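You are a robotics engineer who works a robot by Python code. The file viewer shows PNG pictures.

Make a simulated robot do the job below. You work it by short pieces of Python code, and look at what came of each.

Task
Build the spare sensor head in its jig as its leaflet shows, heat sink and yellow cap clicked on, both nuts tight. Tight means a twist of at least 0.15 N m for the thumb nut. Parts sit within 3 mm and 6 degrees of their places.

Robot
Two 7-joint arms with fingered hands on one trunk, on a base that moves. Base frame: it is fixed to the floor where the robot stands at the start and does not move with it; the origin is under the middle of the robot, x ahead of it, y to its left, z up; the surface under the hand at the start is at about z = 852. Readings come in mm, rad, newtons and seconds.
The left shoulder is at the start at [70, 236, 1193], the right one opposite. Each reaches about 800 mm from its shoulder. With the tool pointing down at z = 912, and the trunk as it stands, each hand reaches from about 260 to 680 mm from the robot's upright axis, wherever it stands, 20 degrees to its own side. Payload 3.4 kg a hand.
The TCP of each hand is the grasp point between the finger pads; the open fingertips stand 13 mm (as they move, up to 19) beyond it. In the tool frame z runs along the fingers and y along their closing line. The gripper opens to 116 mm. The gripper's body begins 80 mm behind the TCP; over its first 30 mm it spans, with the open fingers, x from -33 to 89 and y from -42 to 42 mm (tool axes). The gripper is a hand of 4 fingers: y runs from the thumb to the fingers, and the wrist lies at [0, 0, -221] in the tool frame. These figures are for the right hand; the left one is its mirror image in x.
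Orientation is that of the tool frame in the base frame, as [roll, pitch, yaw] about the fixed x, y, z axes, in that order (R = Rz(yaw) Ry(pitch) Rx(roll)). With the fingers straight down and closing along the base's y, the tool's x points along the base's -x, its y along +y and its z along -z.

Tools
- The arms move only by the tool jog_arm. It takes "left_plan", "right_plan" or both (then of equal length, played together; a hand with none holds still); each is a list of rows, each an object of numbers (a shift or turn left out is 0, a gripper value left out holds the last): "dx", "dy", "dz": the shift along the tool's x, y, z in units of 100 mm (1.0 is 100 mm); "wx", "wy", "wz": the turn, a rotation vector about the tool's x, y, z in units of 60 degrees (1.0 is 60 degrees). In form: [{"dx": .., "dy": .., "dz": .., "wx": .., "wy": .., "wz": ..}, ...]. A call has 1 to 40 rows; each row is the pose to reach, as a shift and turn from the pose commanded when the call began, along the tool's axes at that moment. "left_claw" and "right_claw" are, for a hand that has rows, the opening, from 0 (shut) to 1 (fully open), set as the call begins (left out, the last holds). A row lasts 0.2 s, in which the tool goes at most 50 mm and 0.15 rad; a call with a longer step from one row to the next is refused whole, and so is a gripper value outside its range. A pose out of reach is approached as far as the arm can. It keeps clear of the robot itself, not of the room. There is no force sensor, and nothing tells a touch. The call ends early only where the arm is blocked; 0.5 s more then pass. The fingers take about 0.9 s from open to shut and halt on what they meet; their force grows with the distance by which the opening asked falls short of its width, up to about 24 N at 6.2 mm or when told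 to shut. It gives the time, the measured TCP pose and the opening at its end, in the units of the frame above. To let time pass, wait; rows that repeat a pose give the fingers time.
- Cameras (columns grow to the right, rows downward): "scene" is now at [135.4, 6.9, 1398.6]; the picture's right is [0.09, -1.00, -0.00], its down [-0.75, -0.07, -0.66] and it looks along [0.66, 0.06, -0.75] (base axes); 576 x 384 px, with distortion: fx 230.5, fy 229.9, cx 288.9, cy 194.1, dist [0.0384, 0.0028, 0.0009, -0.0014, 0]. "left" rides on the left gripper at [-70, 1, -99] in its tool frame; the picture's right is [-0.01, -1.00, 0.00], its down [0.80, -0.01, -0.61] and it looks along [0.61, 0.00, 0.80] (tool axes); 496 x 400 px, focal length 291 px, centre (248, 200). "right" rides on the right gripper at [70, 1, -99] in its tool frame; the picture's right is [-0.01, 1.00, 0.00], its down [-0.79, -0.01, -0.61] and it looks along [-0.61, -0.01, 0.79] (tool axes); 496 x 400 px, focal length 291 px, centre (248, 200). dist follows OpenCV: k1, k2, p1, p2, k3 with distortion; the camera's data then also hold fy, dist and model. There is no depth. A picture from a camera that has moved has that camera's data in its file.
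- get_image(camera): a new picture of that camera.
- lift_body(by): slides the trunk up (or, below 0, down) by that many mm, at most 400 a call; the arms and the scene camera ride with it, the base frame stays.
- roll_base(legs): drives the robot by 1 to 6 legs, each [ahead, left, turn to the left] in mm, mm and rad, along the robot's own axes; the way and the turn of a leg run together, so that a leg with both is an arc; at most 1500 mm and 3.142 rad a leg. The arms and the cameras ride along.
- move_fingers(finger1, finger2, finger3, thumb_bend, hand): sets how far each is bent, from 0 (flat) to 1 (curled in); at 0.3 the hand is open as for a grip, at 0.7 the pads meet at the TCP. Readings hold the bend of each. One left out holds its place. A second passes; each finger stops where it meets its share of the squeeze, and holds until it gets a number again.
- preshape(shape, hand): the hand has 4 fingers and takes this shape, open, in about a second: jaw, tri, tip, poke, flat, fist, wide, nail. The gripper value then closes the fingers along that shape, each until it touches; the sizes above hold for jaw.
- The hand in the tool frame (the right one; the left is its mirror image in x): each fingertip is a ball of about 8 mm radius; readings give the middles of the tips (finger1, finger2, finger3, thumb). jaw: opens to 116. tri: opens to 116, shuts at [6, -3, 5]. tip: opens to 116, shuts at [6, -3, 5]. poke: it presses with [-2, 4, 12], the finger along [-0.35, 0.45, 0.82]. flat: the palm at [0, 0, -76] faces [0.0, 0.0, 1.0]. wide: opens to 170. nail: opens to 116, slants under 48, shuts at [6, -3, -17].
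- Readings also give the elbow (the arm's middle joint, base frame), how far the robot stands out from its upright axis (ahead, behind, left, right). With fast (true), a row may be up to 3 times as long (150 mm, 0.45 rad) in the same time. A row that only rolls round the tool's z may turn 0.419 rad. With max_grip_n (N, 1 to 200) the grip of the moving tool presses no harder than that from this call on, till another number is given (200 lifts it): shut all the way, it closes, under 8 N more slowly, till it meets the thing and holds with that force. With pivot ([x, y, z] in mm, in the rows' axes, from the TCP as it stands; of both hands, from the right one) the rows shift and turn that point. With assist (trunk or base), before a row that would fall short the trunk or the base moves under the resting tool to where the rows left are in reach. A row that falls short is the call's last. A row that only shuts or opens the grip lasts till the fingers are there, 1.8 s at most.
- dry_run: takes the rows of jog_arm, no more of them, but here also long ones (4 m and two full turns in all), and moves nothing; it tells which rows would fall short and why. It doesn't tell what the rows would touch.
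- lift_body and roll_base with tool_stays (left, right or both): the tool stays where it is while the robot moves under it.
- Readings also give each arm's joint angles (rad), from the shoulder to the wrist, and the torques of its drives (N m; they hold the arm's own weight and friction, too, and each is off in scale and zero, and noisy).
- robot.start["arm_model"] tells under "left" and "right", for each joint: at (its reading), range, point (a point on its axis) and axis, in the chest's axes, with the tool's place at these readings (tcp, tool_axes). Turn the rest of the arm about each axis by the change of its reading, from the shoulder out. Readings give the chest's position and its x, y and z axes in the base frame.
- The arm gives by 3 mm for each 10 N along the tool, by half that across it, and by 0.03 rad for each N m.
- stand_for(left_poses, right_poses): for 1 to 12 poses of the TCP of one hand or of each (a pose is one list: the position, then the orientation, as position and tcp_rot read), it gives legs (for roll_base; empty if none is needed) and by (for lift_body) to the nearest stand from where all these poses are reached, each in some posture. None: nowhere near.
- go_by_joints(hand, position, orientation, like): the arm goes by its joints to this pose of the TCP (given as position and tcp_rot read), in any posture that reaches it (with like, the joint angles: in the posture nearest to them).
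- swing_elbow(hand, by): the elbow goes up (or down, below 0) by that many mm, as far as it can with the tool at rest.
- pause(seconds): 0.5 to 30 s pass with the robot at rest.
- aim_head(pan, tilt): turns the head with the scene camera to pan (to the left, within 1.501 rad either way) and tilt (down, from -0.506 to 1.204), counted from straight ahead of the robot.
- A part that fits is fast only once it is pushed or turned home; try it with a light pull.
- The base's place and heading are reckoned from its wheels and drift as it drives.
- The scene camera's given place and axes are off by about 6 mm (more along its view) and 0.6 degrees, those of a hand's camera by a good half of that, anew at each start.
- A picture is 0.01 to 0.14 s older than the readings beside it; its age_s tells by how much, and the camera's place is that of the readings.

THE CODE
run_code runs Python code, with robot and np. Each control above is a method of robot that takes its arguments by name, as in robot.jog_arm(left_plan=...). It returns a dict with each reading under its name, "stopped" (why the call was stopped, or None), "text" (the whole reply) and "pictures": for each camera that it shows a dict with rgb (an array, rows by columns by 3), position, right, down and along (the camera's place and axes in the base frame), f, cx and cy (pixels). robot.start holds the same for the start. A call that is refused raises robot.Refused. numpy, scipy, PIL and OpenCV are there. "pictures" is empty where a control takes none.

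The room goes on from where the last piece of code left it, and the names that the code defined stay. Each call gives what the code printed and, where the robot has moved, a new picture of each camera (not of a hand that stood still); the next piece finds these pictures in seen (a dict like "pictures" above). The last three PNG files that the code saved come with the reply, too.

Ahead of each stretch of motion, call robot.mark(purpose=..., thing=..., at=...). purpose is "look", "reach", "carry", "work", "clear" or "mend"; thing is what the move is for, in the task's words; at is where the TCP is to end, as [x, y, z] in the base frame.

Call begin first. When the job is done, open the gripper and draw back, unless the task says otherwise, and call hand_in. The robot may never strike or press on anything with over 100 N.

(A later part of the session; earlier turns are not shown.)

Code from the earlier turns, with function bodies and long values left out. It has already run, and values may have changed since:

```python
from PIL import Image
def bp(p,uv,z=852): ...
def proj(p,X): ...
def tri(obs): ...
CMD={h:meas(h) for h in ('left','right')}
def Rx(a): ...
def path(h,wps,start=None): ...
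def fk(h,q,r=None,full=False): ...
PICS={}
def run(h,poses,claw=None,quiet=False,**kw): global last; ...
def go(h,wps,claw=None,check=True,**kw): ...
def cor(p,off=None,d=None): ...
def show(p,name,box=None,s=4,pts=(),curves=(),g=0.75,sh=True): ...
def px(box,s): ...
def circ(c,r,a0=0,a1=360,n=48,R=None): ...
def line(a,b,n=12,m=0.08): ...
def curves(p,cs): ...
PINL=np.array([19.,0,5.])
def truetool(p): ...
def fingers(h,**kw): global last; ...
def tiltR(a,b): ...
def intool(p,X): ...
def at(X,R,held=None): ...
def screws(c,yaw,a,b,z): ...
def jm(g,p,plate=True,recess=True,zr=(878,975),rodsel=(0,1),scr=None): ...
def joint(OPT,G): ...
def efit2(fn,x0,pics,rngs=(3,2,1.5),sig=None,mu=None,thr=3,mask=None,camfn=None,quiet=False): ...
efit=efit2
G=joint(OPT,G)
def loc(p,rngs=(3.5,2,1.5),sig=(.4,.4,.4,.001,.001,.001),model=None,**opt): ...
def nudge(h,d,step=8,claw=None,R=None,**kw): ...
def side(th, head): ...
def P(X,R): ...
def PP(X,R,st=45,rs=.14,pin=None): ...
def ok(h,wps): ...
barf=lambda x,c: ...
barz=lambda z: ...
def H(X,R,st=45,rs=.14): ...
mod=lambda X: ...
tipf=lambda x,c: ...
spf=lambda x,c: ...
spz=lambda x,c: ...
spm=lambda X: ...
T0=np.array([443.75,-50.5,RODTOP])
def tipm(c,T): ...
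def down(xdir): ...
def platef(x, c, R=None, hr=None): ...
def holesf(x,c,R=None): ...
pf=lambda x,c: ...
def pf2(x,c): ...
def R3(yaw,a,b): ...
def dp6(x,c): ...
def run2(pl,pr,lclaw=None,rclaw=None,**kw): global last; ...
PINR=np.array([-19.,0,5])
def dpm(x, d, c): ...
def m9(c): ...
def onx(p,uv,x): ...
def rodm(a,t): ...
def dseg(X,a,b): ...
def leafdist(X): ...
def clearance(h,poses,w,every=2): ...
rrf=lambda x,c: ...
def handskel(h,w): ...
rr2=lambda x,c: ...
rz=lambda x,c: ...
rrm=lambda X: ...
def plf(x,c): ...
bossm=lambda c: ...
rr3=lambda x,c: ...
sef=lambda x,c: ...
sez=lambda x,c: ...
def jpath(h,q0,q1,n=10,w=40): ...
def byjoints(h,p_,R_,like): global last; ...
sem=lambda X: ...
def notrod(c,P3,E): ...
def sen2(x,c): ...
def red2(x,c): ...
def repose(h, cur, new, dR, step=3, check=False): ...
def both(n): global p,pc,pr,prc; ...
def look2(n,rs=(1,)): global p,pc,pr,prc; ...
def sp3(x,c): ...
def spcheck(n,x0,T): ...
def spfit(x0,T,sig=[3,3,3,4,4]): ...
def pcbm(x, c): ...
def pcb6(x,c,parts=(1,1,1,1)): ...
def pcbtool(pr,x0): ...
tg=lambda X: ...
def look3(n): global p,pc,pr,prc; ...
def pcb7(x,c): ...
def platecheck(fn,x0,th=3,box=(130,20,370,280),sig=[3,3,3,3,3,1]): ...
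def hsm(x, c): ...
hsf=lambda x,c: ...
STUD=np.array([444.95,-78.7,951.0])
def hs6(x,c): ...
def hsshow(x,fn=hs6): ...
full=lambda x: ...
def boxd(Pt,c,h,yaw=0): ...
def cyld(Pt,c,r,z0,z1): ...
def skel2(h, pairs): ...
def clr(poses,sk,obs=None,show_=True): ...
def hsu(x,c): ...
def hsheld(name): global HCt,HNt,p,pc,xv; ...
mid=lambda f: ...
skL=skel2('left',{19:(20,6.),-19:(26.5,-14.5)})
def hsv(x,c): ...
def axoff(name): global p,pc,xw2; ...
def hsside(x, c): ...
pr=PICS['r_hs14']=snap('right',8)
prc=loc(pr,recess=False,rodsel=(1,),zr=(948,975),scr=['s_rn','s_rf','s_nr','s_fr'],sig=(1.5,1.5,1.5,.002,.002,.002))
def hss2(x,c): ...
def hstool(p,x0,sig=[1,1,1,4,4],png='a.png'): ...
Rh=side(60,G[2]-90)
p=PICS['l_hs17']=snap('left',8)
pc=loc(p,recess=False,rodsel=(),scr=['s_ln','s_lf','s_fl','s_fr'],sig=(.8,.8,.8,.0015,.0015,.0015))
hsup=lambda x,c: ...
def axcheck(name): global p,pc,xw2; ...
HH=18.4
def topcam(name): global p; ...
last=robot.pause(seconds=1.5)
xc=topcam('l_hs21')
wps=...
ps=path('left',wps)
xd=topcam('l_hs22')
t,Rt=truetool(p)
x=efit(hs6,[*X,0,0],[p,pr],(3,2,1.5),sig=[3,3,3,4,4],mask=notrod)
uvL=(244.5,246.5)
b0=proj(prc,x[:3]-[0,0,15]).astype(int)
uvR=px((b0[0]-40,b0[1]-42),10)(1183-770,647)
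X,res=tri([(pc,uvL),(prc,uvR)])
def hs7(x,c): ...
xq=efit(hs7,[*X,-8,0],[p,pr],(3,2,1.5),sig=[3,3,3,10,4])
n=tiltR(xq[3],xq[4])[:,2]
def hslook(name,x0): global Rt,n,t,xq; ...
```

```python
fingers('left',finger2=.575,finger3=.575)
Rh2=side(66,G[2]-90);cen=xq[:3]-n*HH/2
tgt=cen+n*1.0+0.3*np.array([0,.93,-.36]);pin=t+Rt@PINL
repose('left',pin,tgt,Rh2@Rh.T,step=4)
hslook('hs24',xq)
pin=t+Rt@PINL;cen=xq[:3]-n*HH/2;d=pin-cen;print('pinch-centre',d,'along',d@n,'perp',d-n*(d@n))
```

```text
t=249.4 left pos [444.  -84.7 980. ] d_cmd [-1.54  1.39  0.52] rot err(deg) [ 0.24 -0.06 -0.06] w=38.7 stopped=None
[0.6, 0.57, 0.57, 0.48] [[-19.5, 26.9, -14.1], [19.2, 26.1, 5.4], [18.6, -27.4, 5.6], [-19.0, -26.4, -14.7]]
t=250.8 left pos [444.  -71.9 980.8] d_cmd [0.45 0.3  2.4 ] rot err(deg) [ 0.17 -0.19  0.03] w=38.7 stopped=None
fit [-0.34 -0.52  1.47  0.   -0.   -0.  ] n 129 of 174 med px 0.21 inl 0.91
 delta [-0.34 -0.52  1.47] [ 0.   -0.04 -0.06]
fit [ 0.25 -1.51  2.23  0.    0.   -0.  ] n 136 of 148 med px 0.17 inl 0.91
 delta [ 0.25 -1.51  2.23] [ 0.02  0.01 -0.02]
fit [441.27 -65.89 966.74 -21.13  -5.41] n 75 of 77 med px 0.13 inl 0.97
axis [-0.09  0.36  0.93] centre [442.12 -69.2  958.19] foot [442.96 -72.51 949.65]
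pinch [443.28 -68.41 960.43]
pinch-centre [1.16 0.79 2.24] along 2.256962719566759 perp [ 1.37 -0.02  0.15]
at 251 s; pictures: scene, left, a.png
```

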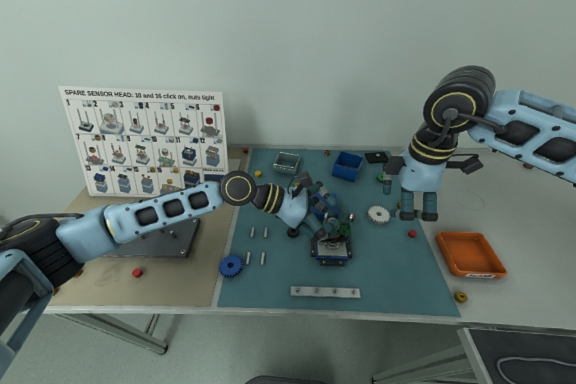

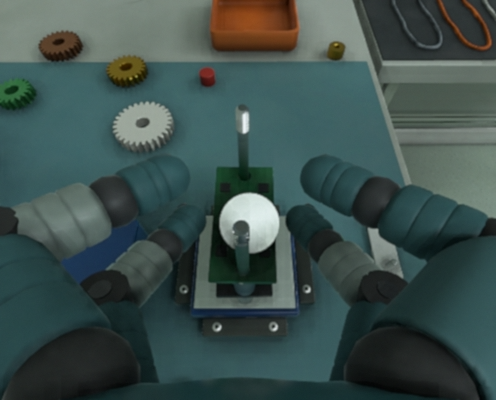

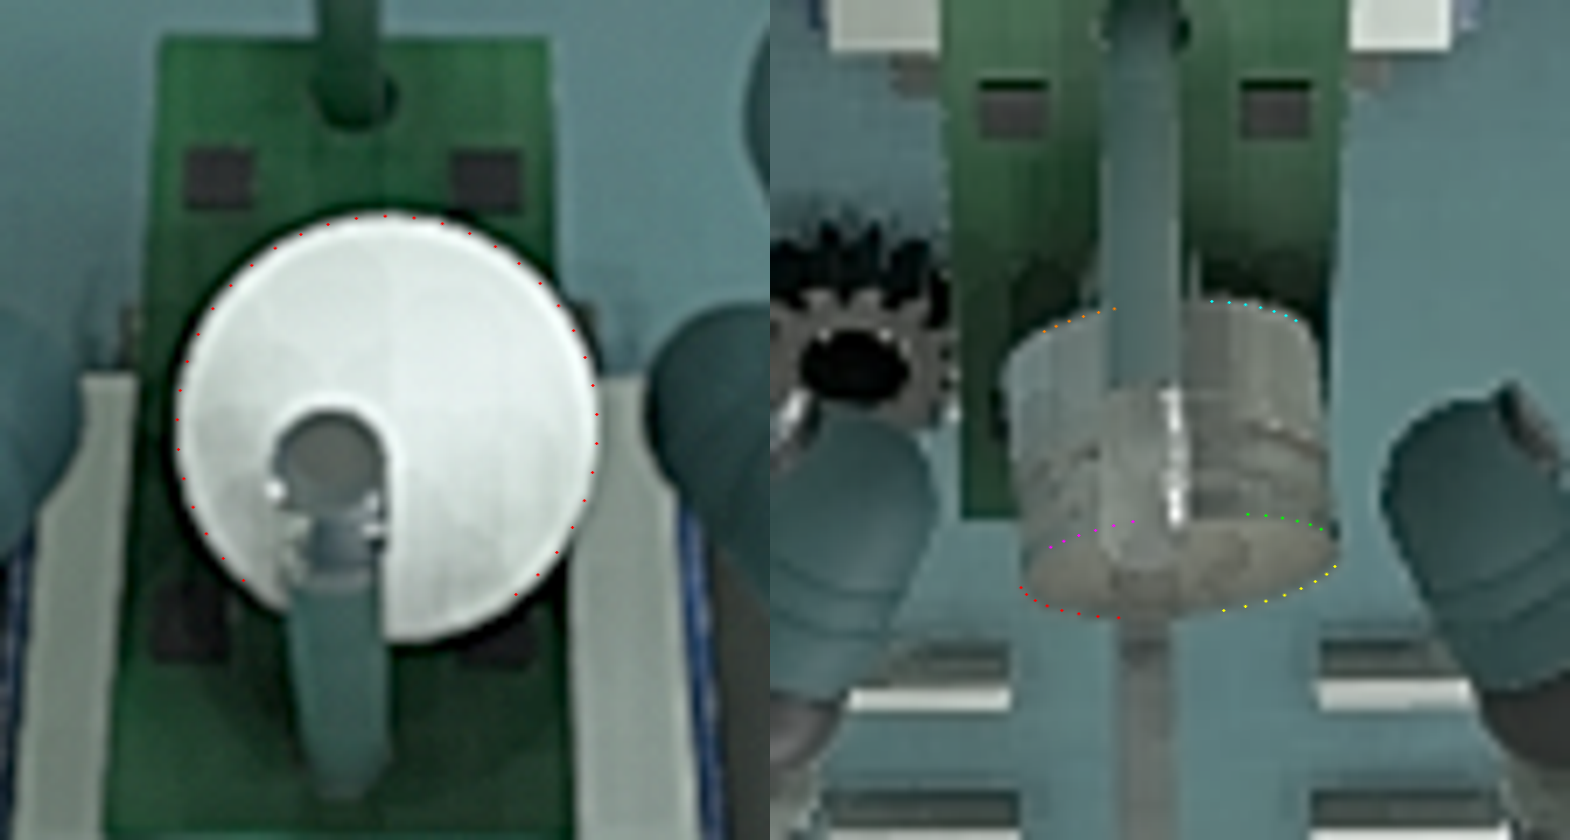

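```python
fingers('left',finger2=.64,finger3=.64)
c,R_=CMD['left'];off=c-t
dR=Rx(21);Rh3=dR@R_
def cmdpin(X,R): return (np.array(X,float)+off-R@PINL,R,5,.1)
robot.mark(purpose="carry",thing="heat sink",at=[float(v) for v in cmdpin([444.95,-78.7,955.5],Rh3)[0]])
go('left',[cmdpin(pin+[0.2,-1.5,4],Rx(3)@R_),cmdpin([444.7,-78.9,965],Rh3)])
print(last['left_fingertips'])
hslook('hs25',[444.3,-78.7,971.9,0,-3])
print('foot-stud',xq[:3]-n*HH-STUD)
```

```text
t=251.8 left pos [444.1 -71.8 980.6] d_cmd [0.55 0.4  2.2 ] rot err(deg) [ 0.12 -0.2  -0.09] w=38.7 stopped=None
[0.6, 0.62, 0.62, 0.48] [[-19.5, 26.9, -14.1], [18.3, 19.0, 6.4], [19.0, -18.8, 5.5], [-19.0, -26.4, -14.7]]
t=253.4 left pos [444.8 -88.1 980.8] d_cmd [-0.26  1.29  0.24] rot err(deg) [-0.19 -0.07  0.19] w=38.7 stopped=None
[[-19.5, 26.9, -14.1], [18.5, 19.6, 5.5], [19.0, -18.8, 5.5], [-19.0, -26.4, -14.7]]
fit [-0.43 -0.2  -0.42 -0.    0.   -0.  ] n 71 of 174 med px 0.13 inl 0.87
 delta [-0.43 -0.2  -0.42] [-0.03  0.06 -0.02]
fit [ 0.67 -1.94  1.78  0.    0.    0.  ] n 135 of 148 med px 0.16 inl 0.93
 delta [ 0.67 -1.94  1.78] [0.04 0.04 0.04]
fit [444.84 -79.4  971.43  -3.43  -0.74] n 75 of 77 med px 0.08 inl 0.99
axis [-0.01  0.06  1.  ] centre [444.96 -79.95 962.24] foot [445.08 -80.5  953.06]
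pinch [444.88 -79.07 964.39]
foot-stud [ 0.13 -1.8   2.06]
at 253 s; pictures: scene, left, a.png
```

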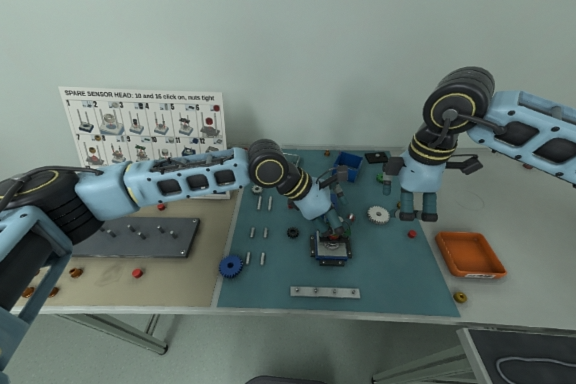

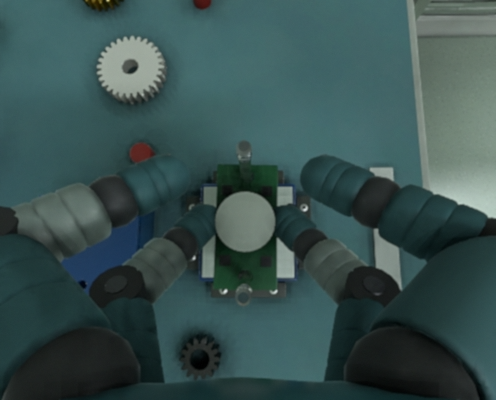

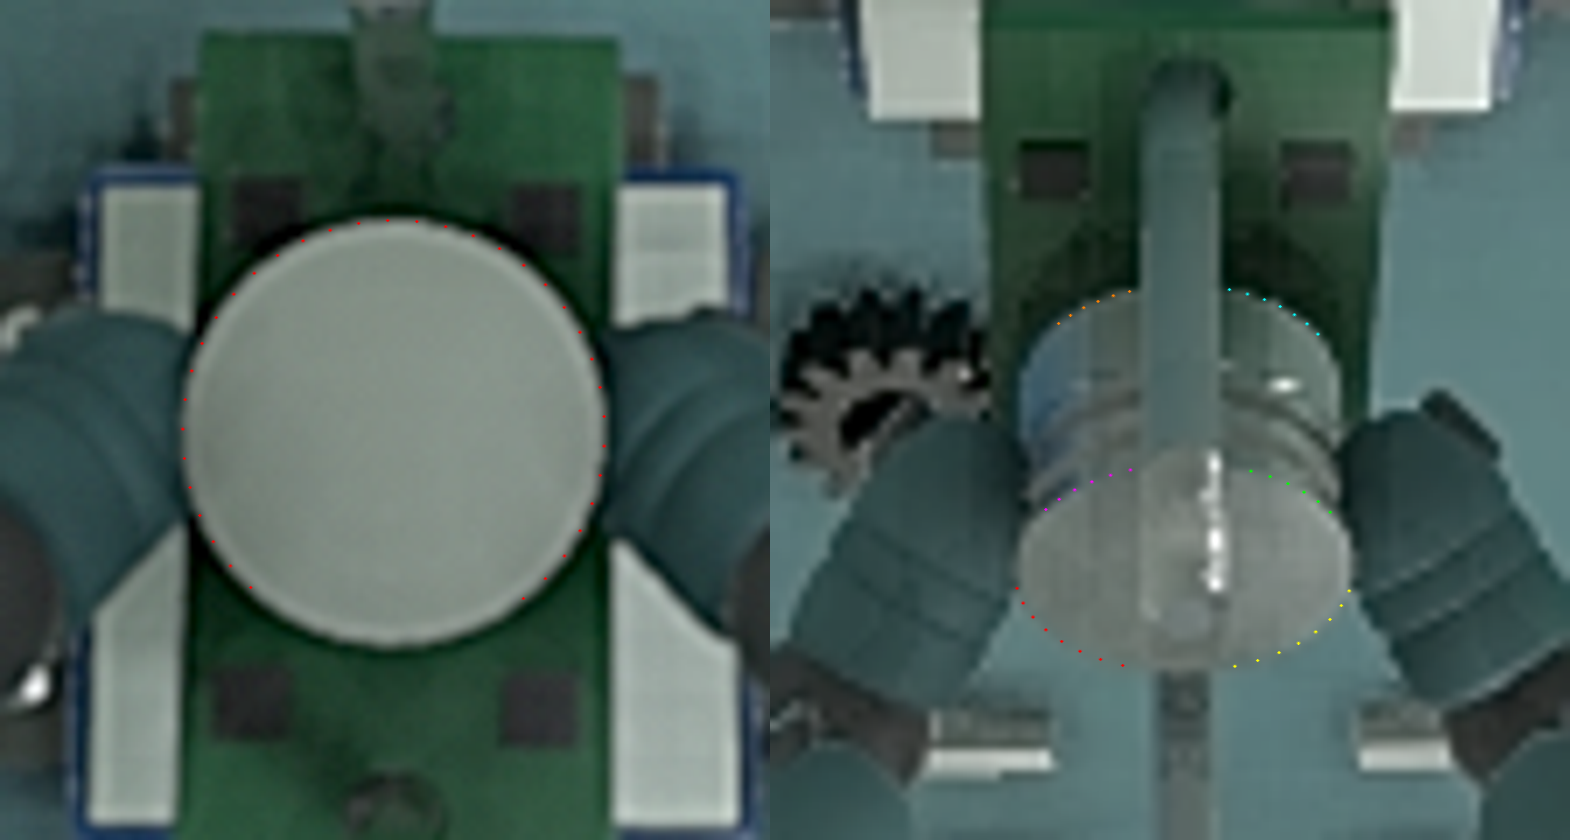

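```python
uv=proj(pc,xq[:3]).astype(int);f_=px((uv[0]-55,uv[1]-60),7)
ch=np.array([bp(pc,f_(*k),945) for k in((268,212),(545,220),(252,703),(538,708))]);print(ch,ch.mean(0))
STUD[:2]=(STUD[:2]+ch.mean(0)[:2])/2;print(STUD)
foot=xq[:3]-n*HH
repose('left',foot,[STUD[0],STUD[1],951.7],Rx(3),step=3)
nudge('left',[0,0,-6.5],step=2.5)
print(last['left_fingertips'],last['left_joint torques'])
hslook('hs26',[STUD[0],STUD[1],964.5,0,0])
print('foot-stud',xq[:3]-n*HH-STUD)
```

```text
[[456.14 -97.87 945.  ]
 [434.34 -98.07 945.  ]
 [455.45 -59.91 945.  ]
 [433.67 -60.44 945.  ]] [444.9  -79.07 945.  ]
[444.93 -78.89 951.  ]
t=254.3 left pos [445.1 -87.5 979.6] d_cmd [0.2  1.7  0.91] rot err(deg) [-0.04 -0.38  0.25] w=38.7 stopped=None
t=255.2 left pos [444.3 -88.6 973.7] d_cmd [-0.6   0.6   1.51] rot err(deg) [ 0.13 -0.2   0.15] w=38.7 stopped=None
[[-19.5, 26.9, -14.1], [18.5, 19.6, 5.5], [19.0, -18.8, 5.5], [-19.0, -26.4, -14.7]] [10.11, -1.27, 7.32, 1.17, 0.07, 0.49, -0.06]
fit [ 0.01  0.55  0.68 -0.   -0.   -0.  ] n 56 of 174 med px 0.21 inl 0.95
 delta [0.01 0.55 0.68] [-0.01 -0.04 -0.01]
fit [-0.31 -1.77  1.8   0.   -0.   -0.  ] n 135 of 148 med px 0.15 inl 0.93
 delta [-0.31 -1.77  1.8 ] [ 0.06 -0.11 -0.05]
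fit [443.18 -78.74 964.61  -0.49  -1.79] n 74 of 77 med px 0.09 inl 0.96
axis [-0.03  0.01  1.  ] centre [443.46 -78.82 955.42] foot [443.75 -78.9  946.22]
pinch [443.31 -78.04 957.7 ]
foot-stud [-1.17 -0.01 -4.78]
at 255 s; pictures: scene, left, a.png
```

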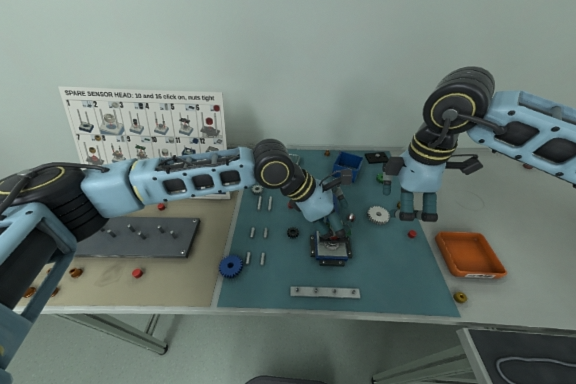

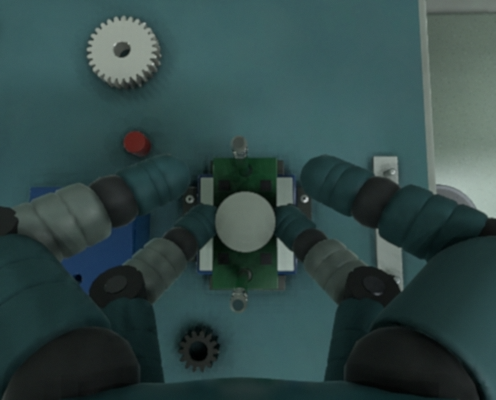

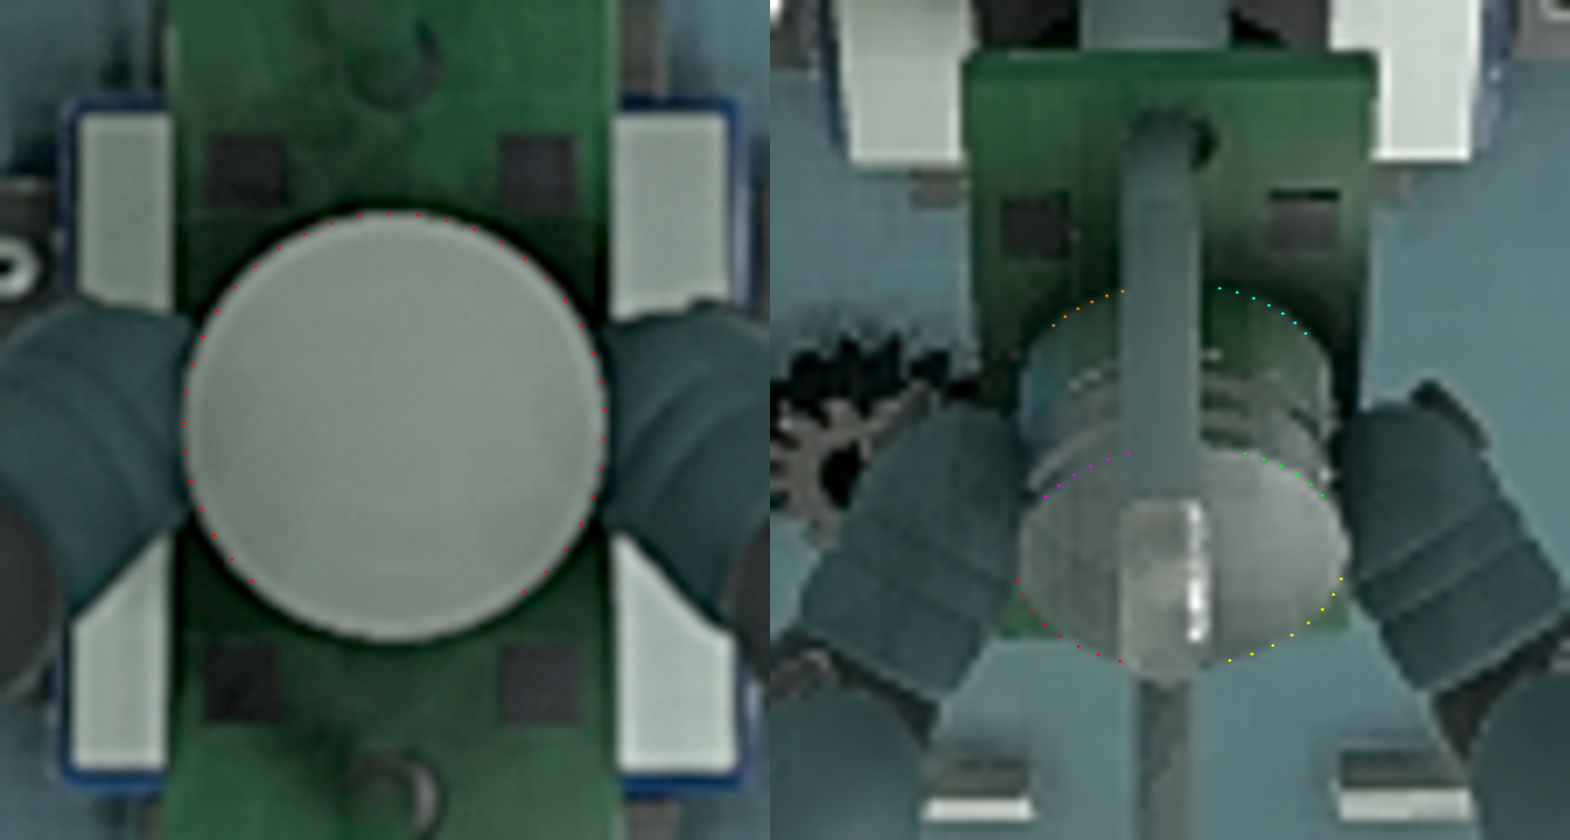

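```python
robot.mark(purpose="work",thing="heat sink",at=[float(v) for v in CMD['left'][0]+[0.7,0,-7]])
fingers('left',finger2=.7,finger3=.7)
tq0=np.array(last['left_joint torques'])
def force(h,tq0,r=None):
    r=r or last;q=np.array(r[h+'_joint angles']);pc_,Rc_,pts,axs=fk(h,q,r,True);tip=pc_+Rc_@(PINL if h=='left' else PINR)
    J=np.cross(axs,tip-pts)/1000;d=np.array(r[h+'_joint torques'])-tq0
    w=np.array([1,1,1,1,2,2,2.]);F=np.linalg.lstsq(J*w[:,None],d*w,rcond=None)[0];print('force by the hand',F.round(1),'res',(d-J@F).round(2));return F
nudge('left',[0.7,0,-7],step=1.5)
force('left',tq0);print(last['left_fingertips'])
hslook('hs27',[444,-78.8,963,0,0])
```

```text
t=256.1 left pos [443.5 -87.7 973.4] d_cmd [-1.4   1.5   1.21] rot err(deg) [ 0.13 -0.2   0.21] w=38.7 stopped=None
[0.6, 0.61, 0.61, 0.48] [[-19.5, 26.9, -14.1], [18.3, 19.2, 7.7], [18.7, -18.9, 8.3], [-19.0, -26.4, -14.7]]
t=257.7 left pos [444.1 -88.5 967.9] d_cmd [-1.5   0.7   2.71] rot err(deg) [ 0.13 -0.2   0.21] w=38.7 stopped=None
force by the hand [ 0.4  1.3 -1.6] res [-0.34  0.04  0.33 -0.11  0.04 -0.03 -0.03]
[[-19.5, 26.9, -14.1], [19.8, 16.1, 7.0], [19.0, -17.2, 7.8], [-19.0, -26.4, -14.7]]
fit [-1.34 -0.08  0.55 -0.   -0.   -0.  ] n 55 of 174 med px 0.12 inl 0.96
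 delta [-1.34 -0.08  0.55] [-0.03 -0.02 -0.03]
fit [ 0.83 -1.67  1.98  0.    0.   -0.  ] n 136 of 148 med px 0.16 inl 0.95
 delta [ 0.83 -1.67  1.98] [ 0.03  0.12 -0.02]
fit [443.34 -78.96 963.86  -1.5   -2.26] n 69 of 77 med px 0.12 inl 0.96
axis [-0.04  0.03  1.  ] centre [443.7  -79.2  954.67] foot [444.06 -79.44 945.48]
pinch [443.67 -77.52 951.58]
at 258 s; pictures: scene, left, a.png
```

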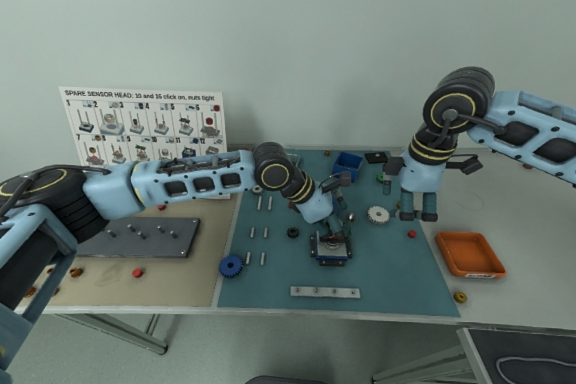

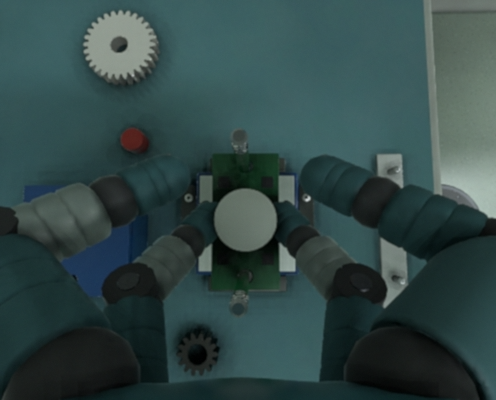

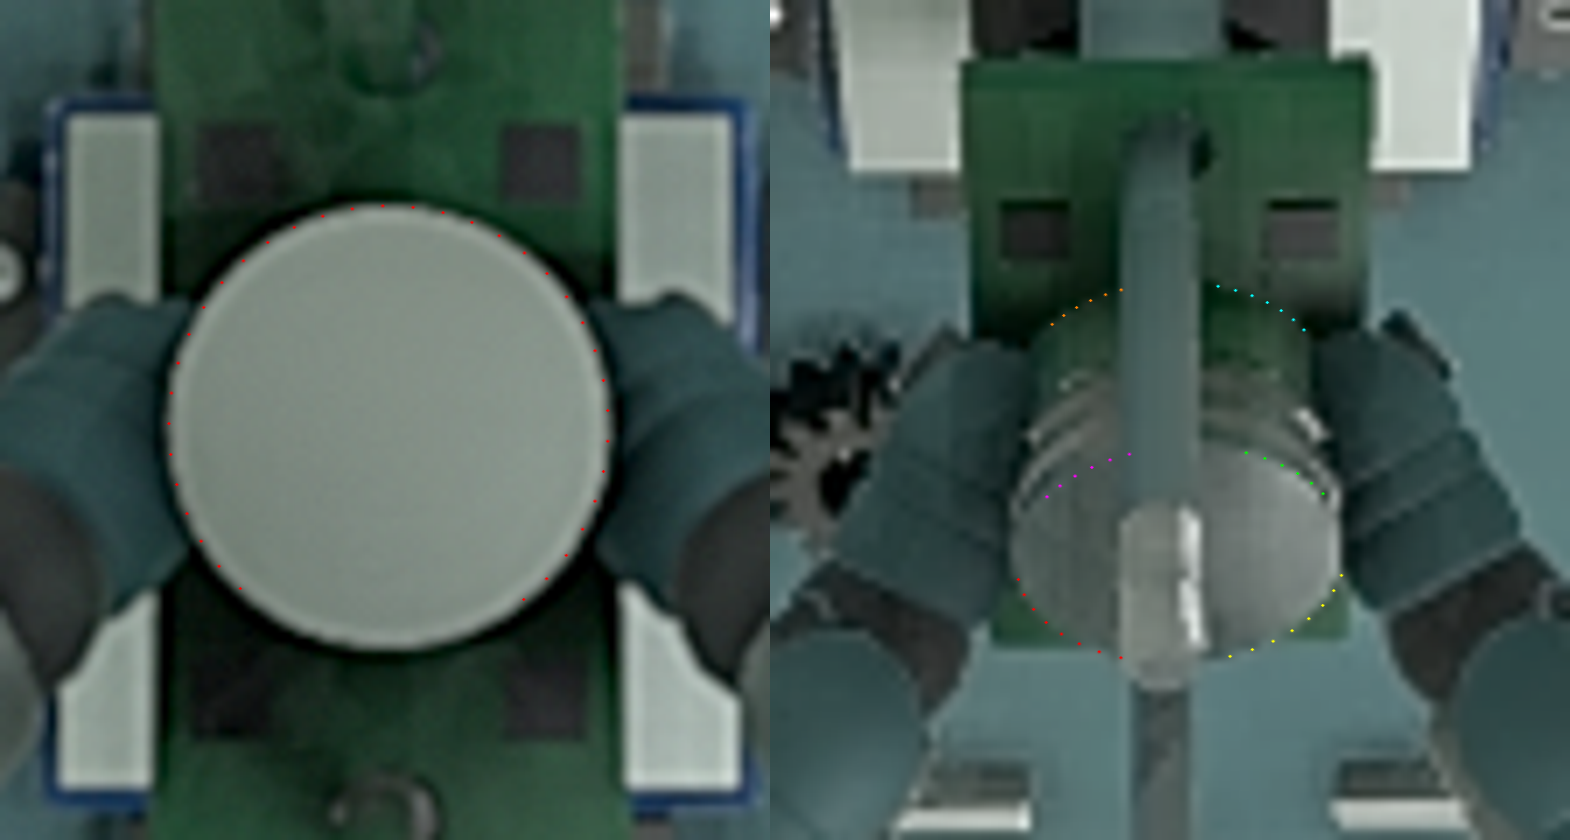

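```python
top0=xq[:3].copy()
fingers('left',finger2=.58,finger3=.58)
c,R_=CMD['left'];off=np.array([0.6,-1.2,-1.0])
def cp(X,st=8): return (np.array(X,float)+off-R_@PINL,R_,st)
go('left',[cp([443.8,-79.2,977],12)],check=False)
fingers('left',finger2=.7,finger3=.7)
tq0=np.array(last['left_joint torques'])
look3('hs28');t,Rt=truetool(p);print('pinch',t+Rt@PINL)
def hs8(x,c):
    R_=tiltR(x[3],x[4]);n=R_[:,2];t=np.array(x[:3])
    if c['key']=='L': return [(circ(t,13.62,225,315,16,R=R_),1),(circ(t,13.62,60,120,10,R=R_),1)]
    return [(circ(t,13.62,205,255,8,R_),1),(circ(t,13.62,290,335,8,R_),1),(circ(t-n*HH,13.62,215,255,7,R_),0),(circ(t-n*HH,13.62,290,320,6,R_),0)]
xq=efit(hs8,[*top0,0,0],[p,pr],(3,2,1.5),sig=[3,3,3,3,3]);hsshow(xq,hs8)
```

```text
t=259.1 left pos [444.8 -88.5 966.9] d_cmd [-0.8   0.7   1.71] rot err(deg) [ 0.13 -0.2   0.21] w=38.7 stopped=None
[0.6, 0.57, 0.57, 0.48] [[-19.5, 26.9, -14.1], [19.6, 26.0, 5.5], [18.7, -25.9, 5.6], [-19.0, -26.4, -14.7]]
t=260.2 left pos [443.1 -90.6 993.2] d_cmd [-1.43  0.57  0.77] rot err(deg) [ 0.19 -0.16  0.17] w=38.7 stopped=None
t=261.1 left pos [443.3 -90.6 993.3] d_cmd [-1.23  0.57  0.87] rot err(deg) [ 0.13 -0.25  0.25] w=38.7 stopped=None
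[0.6, 0.67, 0.67, 0.48] [[-19.5, 26.9, -14.1], [19.0, 12.0, 5.1], [18.5, -11.6, 4.8], [-19.0, -26.4, -14.7]]
fit [-1.44 -0.42 -0.15 -0.   -0.    0.  ] n 70 of 174 med px 0.17 inl 0.87
 delta [-1.44 -0.42 -0.15] [-0.1  -0.1   0.03]
fit [ 0.65 -1.66  1.77  0.    0.    0.  ] n 135 of 148 med px 0.16 inl 0.95
 delta [ 0.65 -1.66  1.77] [0.06 0.06 0.01]
pinch [442.32 -79.12 976.88]
fit [443.91 -78.92 964.16   6.32  -0.75] n 50 of 55 med px 0.09 inl 0.82
at 261 s; pictures: scene, left, a.png
```

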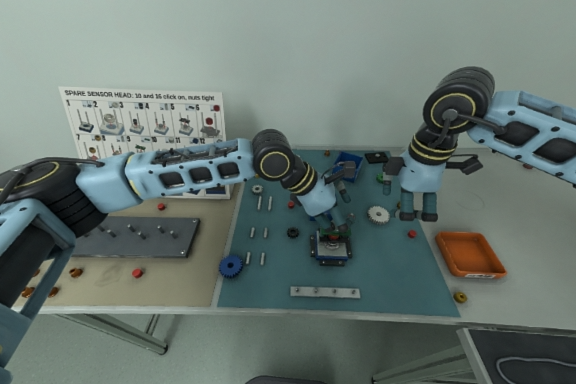

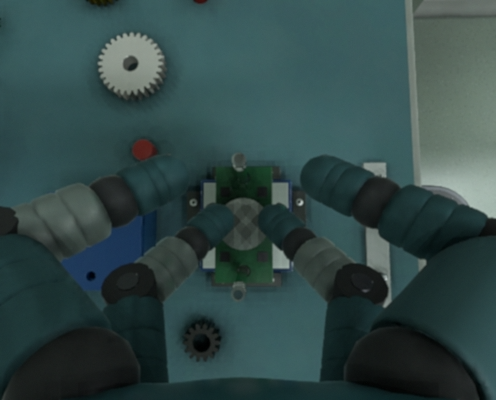

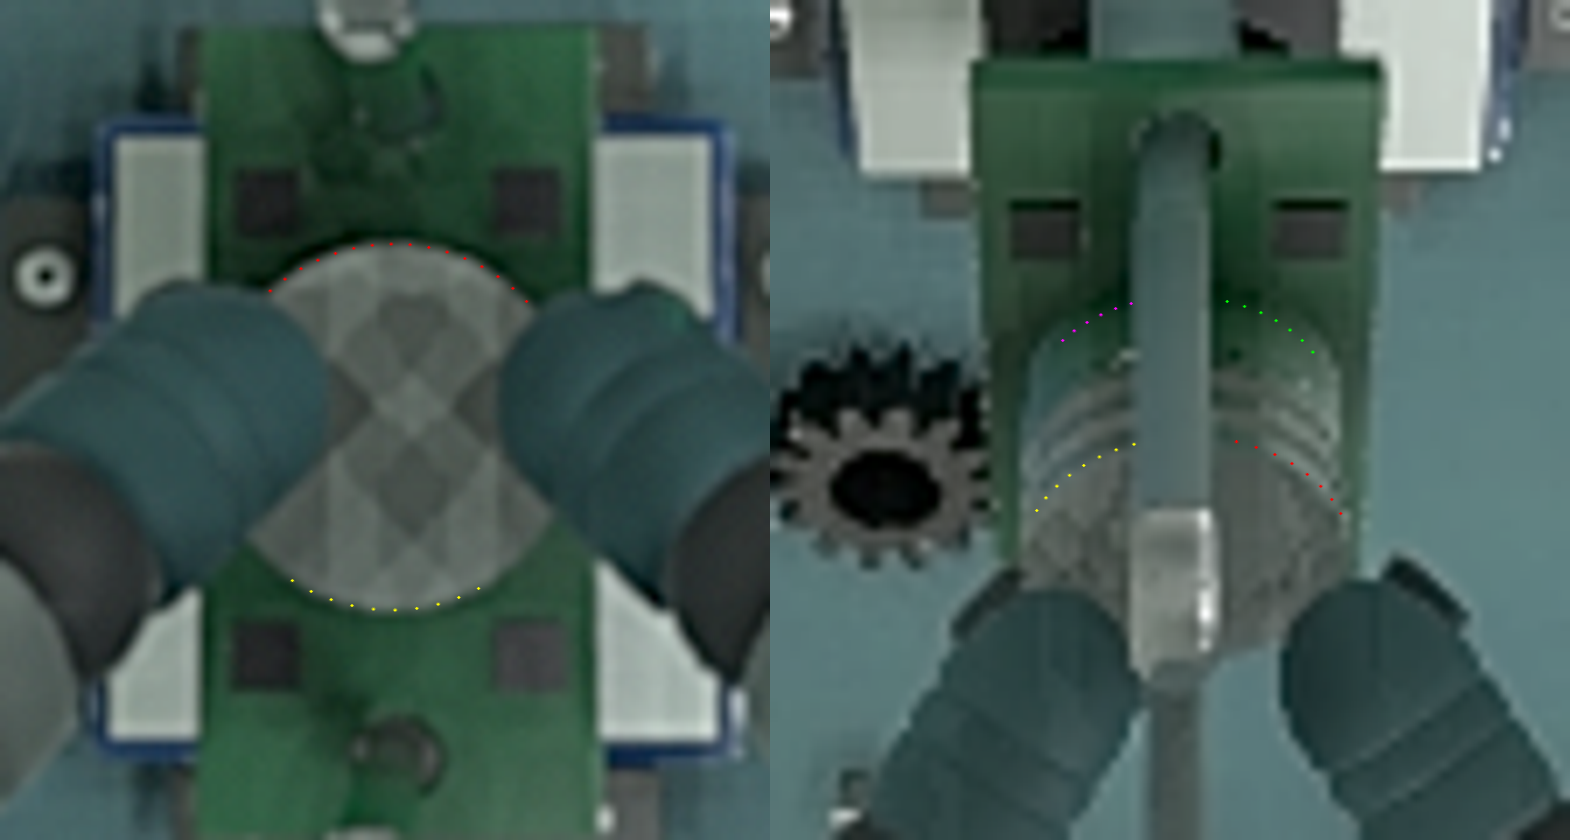

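```python
fingers('left',finger2=.705,finger3=.705)
tq0=np.array(last['left_joint torques'])
c,R_=CMD['left']
go('left',[(c+[1.6,0,-4],R_,4),(c+[1.6,0,-12],R_,1.5)],check=False)
force('left',tq0);print(last['left_fingertips'])
look3('hs29');t,Rt=truetool(p);print('pinch',t+Rt@PINL)
xq=efit(hs8,[443.9,-78.9,963,0,0],[p,pr],(3,2,1.5),sig=[3,3,3,1,1]);hsshow(xq,hs8)
```

```text
t=262.0 left pos [443.3 -90.6 993.3] d_cmd [-1.23  0.57  0.87] rot err(deg) [ 0.13 -0.25  0.25] w=38.7 stopped=None
[0.6, 0.7, 0.7, 0.48] [[-19.5, 26.9, -14.1], [19.1, 7.8, 4.9], [18.6, -8.1, 5.1], [-19.0, -26.4, -14.7]]
t=263.9 left pos [443.7 -91.5 987.8] d_cmd [-2.43 -0.33  7.37] rot err(deg) [-0.15 -0.51  0.19] w=38.7 stopped=None
force by the hand [  0.1   2.3 -14.3] res [ 0.6  -0.21 -0.49 -0.05  0.01 -0.03 -0.05]
[[-19.5, 26.9, -14.1], [18.9, 7.7, 4.1], [19.4, -7.9, 4.8], [-19.0, -26.4, -14.7]]
fit [-0.22 -0.77 -0.25 -0.   -0.    0.  ] n 76 of 174 med px 0.13 inl 0.87
 delta [-0.22 -0.77 -0.25] [-0.1  -0.05  0.02]
fit [ 0.74 -0.85  2.34  0.    0.   -0.  ] n 136 of 148 med px 0.14 inl 0.93
 delta [ 0.74 -0.85  2.34] [ 0.03  0.04 -0.01]
pinch [444.05 -80.25 971.49]
fit [443.72 -79.07 962.89   0.97  -0.86] n 35 of 55 med px 0.1 inl 0.83
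at 264 s; pictures: scene, left, a.png
```

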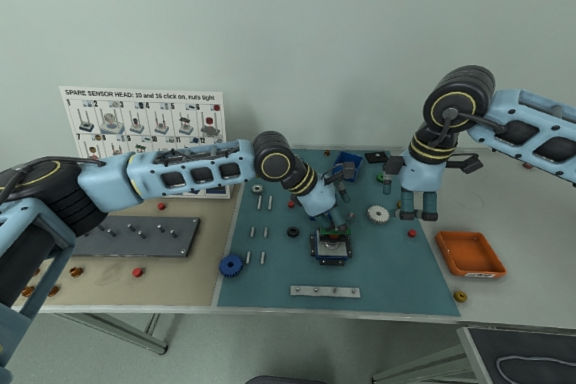

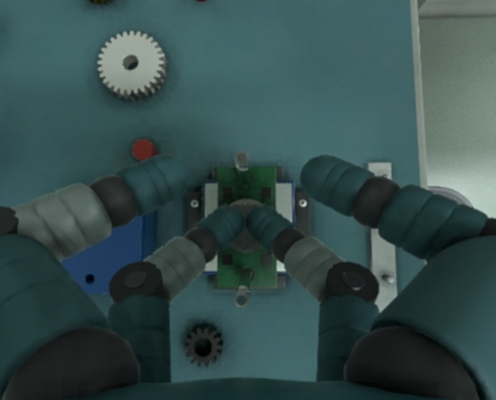

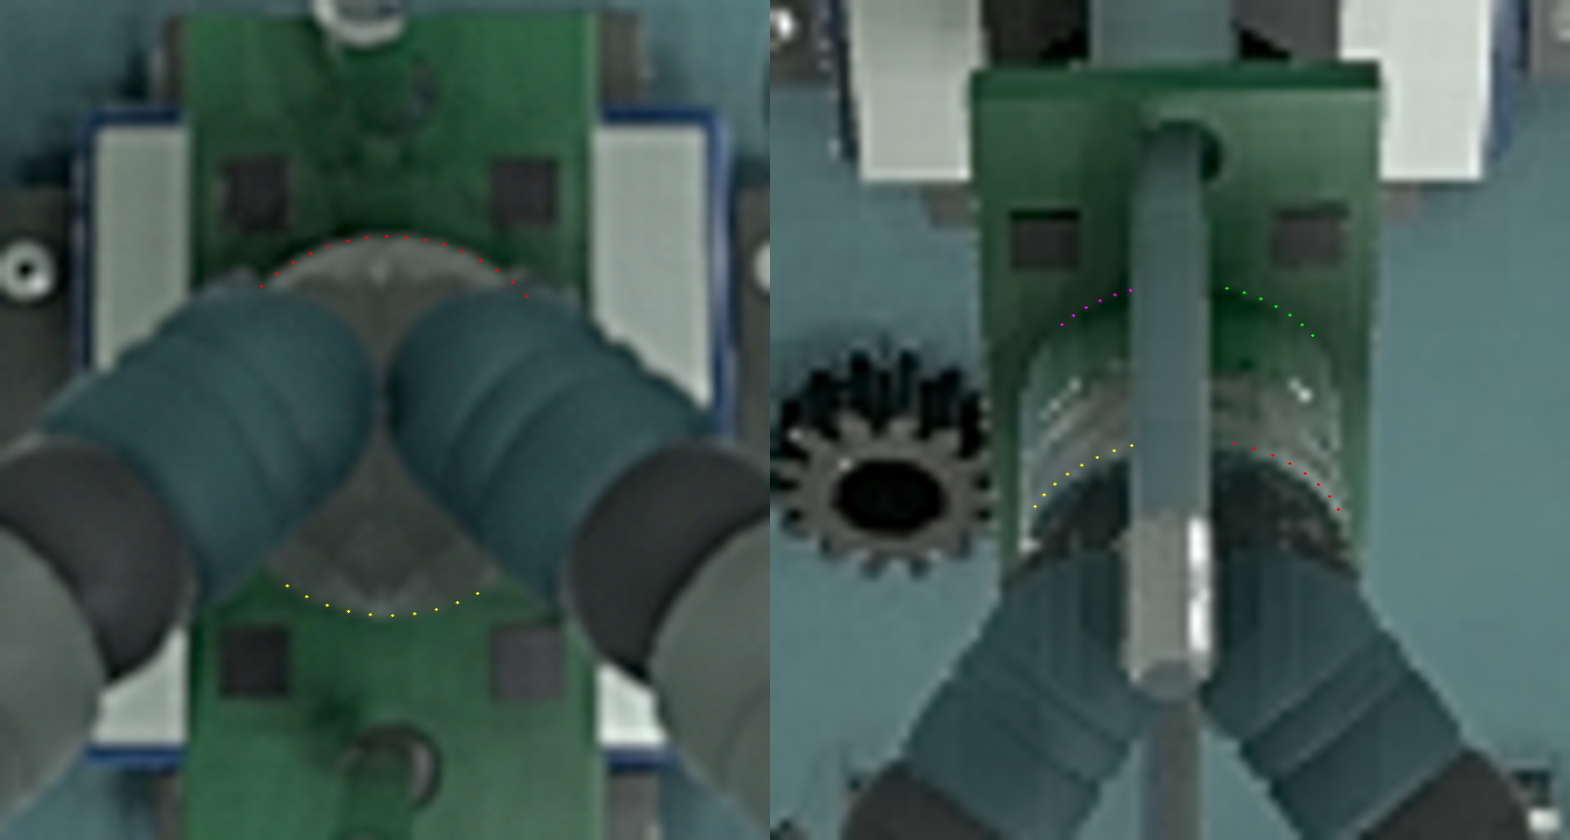

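```python
nudge('left',[0,0,-7],step=1.5)
force('left',tq0);print(last['left_fingertips'])
look3('hs30');t,Rt=truetool(p);print('pinch',t+Rt@PINL)
xq=efit(hs8,[443.9,-78.9,962.5,0,0],[p,pr],(3,2,1.5),sig=[3,3,3,1,1])
uv=proj(prc,[444,-79,950]).astype(int)
ims=[show(cor(PICS[k]),None,(uv[0]-25,uv[1]-35,uv[0]+25,uv[1]+35),10) for k in('r_hs26','r_hs28','r_hs29','r_hs30')]
Image.fromarray(np.hstack(ims)).save('a.png')
```

```text
t=265.7 left pos [445.1 -91.8 987.8] d_cmd [-1.03 -0.63 14.37] rot err(deg) [-0.09 -0.55  0.06] w=38.7 stopped=None
force by the hand [  0.4   3.3 -27.8] res [ 1.15 -0.78 -0.7  -0.28 -0.08 -0.25 -0.05]
[[-19.5, 26.9, -14.1], [19.4, 9.3, 3.5], [18.9, -6.7, 2.7], [-19.0, -26.4, -14.7]]
fit [-1.46 -0.69 -1.23 -0.   -0.    0.  ] n 77 of 174 med px 0.15 inl 0.87
 delta [-1.46 -0.69 -1.23] [-0.1  -0.13  0.  ]
fit [ 0.05 -1.27  1.93  0.   -0.   -0.  ] n 137 of 148 med px 0.19 inl 0.91
 delta [ 0.05 -1.27  1.93] [ 0.02 -0.03 -0.01]
pinch [443.77 -80.89 970.63]
fit [444.17 -78.84 962.79   0.98  -0.49] n 38 of 55 med px 0.13 inl 0.79
at 266 s; pictures: scene, a.png
```

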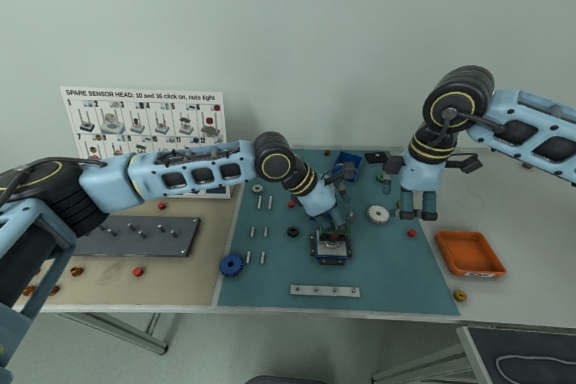

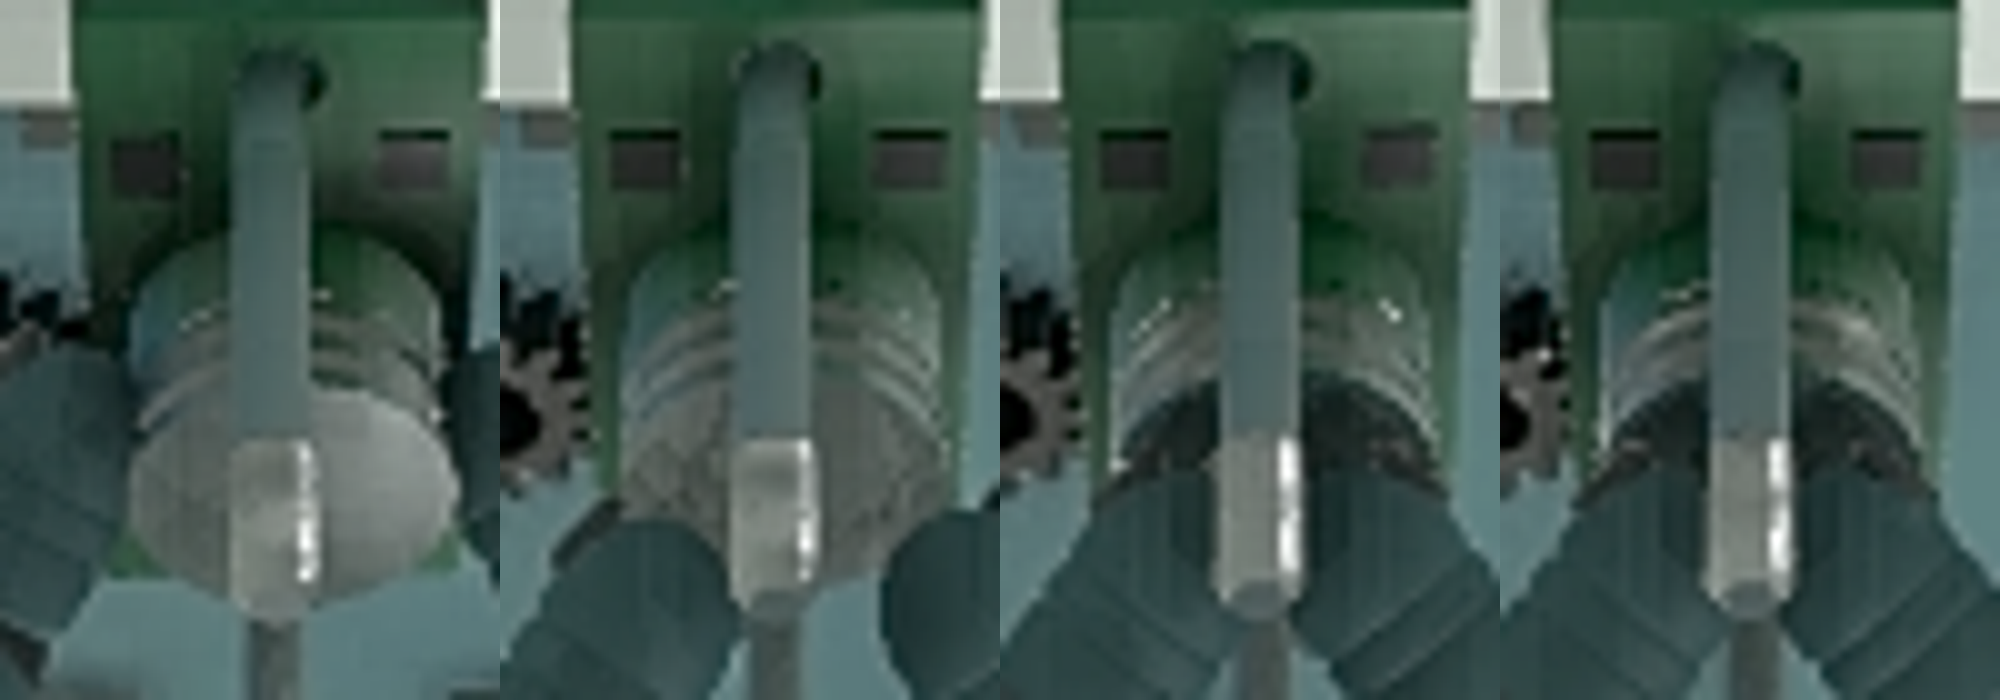

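```python
robot.mark(purpose="work",thing="heat sink",at=[444.5,-89,975])
c,R_=CMD['left']
go('left',[(c+[0,0,16.5],R_,5)],check=False)
fingers('left',finger2=.575,finger3=.575)
if abs(last['left_fingertips'][1][1])<24: fingers('left',finger2=.575,finger3=.575)
look3('hs31');t,Rt=truetool(p);pin=t+Rt@PINL;print('pinch',pin)
xq=efit(hs7,[444.1,-78.9,962.7,0,0],[p,pr],(3,2,1.5),sig=[3,3,3,2,2]);hsshow(xq,hs7)
xb=efit(pcb7,[444.5,-78.8,943.8,2,0,0],[pr],(2.5,2,1.5),sig=[1,1,1,2,.3,.3],mask=notrod)
```

```text
t=267.1 left pos [444.6 -89.8 991.5] d_cmd [-1.53  1.37  1.57] rot err(deg) [ 0.13 -0.25  0.25] w=38.7 stopped=None
t=268.2 left pos [444.7 -89.7 991.3] d_cmd [-1.43  1.47  1.37] rot err(deg) [ 0.13 -0.25  0.25] w=38.7 stopped=None
[0.6, 0.57, 0.57, 0.48] [[-19.5, 26.9, -14.1], [19.3, 26.1, 5.3], [19.5, -27.7, 4.4], [-19.0, -26.4, -14.7]]
fit [-2.1   0.45  0.64 -0.    0.   -0.  ] n 93 of 174 med px 0.12 inl 0.9
 delta [-2.1   0.45  0.64] [-0.01  0.08 -0.  ]
fit [ 1.05 -1.59  2.78  0.    0.    0.  ] n 138 of 148 med px 0.12 inl 0.99
 delta [ 1.05 -1.59  2.78] [0.07 0.12 0.09]
pinch [444.55 -80.   975.17]
fit [444.54 -78.85 963.29  -0.21  -0.13] n 70 of 77 med px 0.1 inl 0.89
fit [444.63 -78.77 943.73   2.21   0.23   0.02] n 34 of 66 med px 0.16 inl 0.88
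at 268 s; pictures: scene, left, a.png
```

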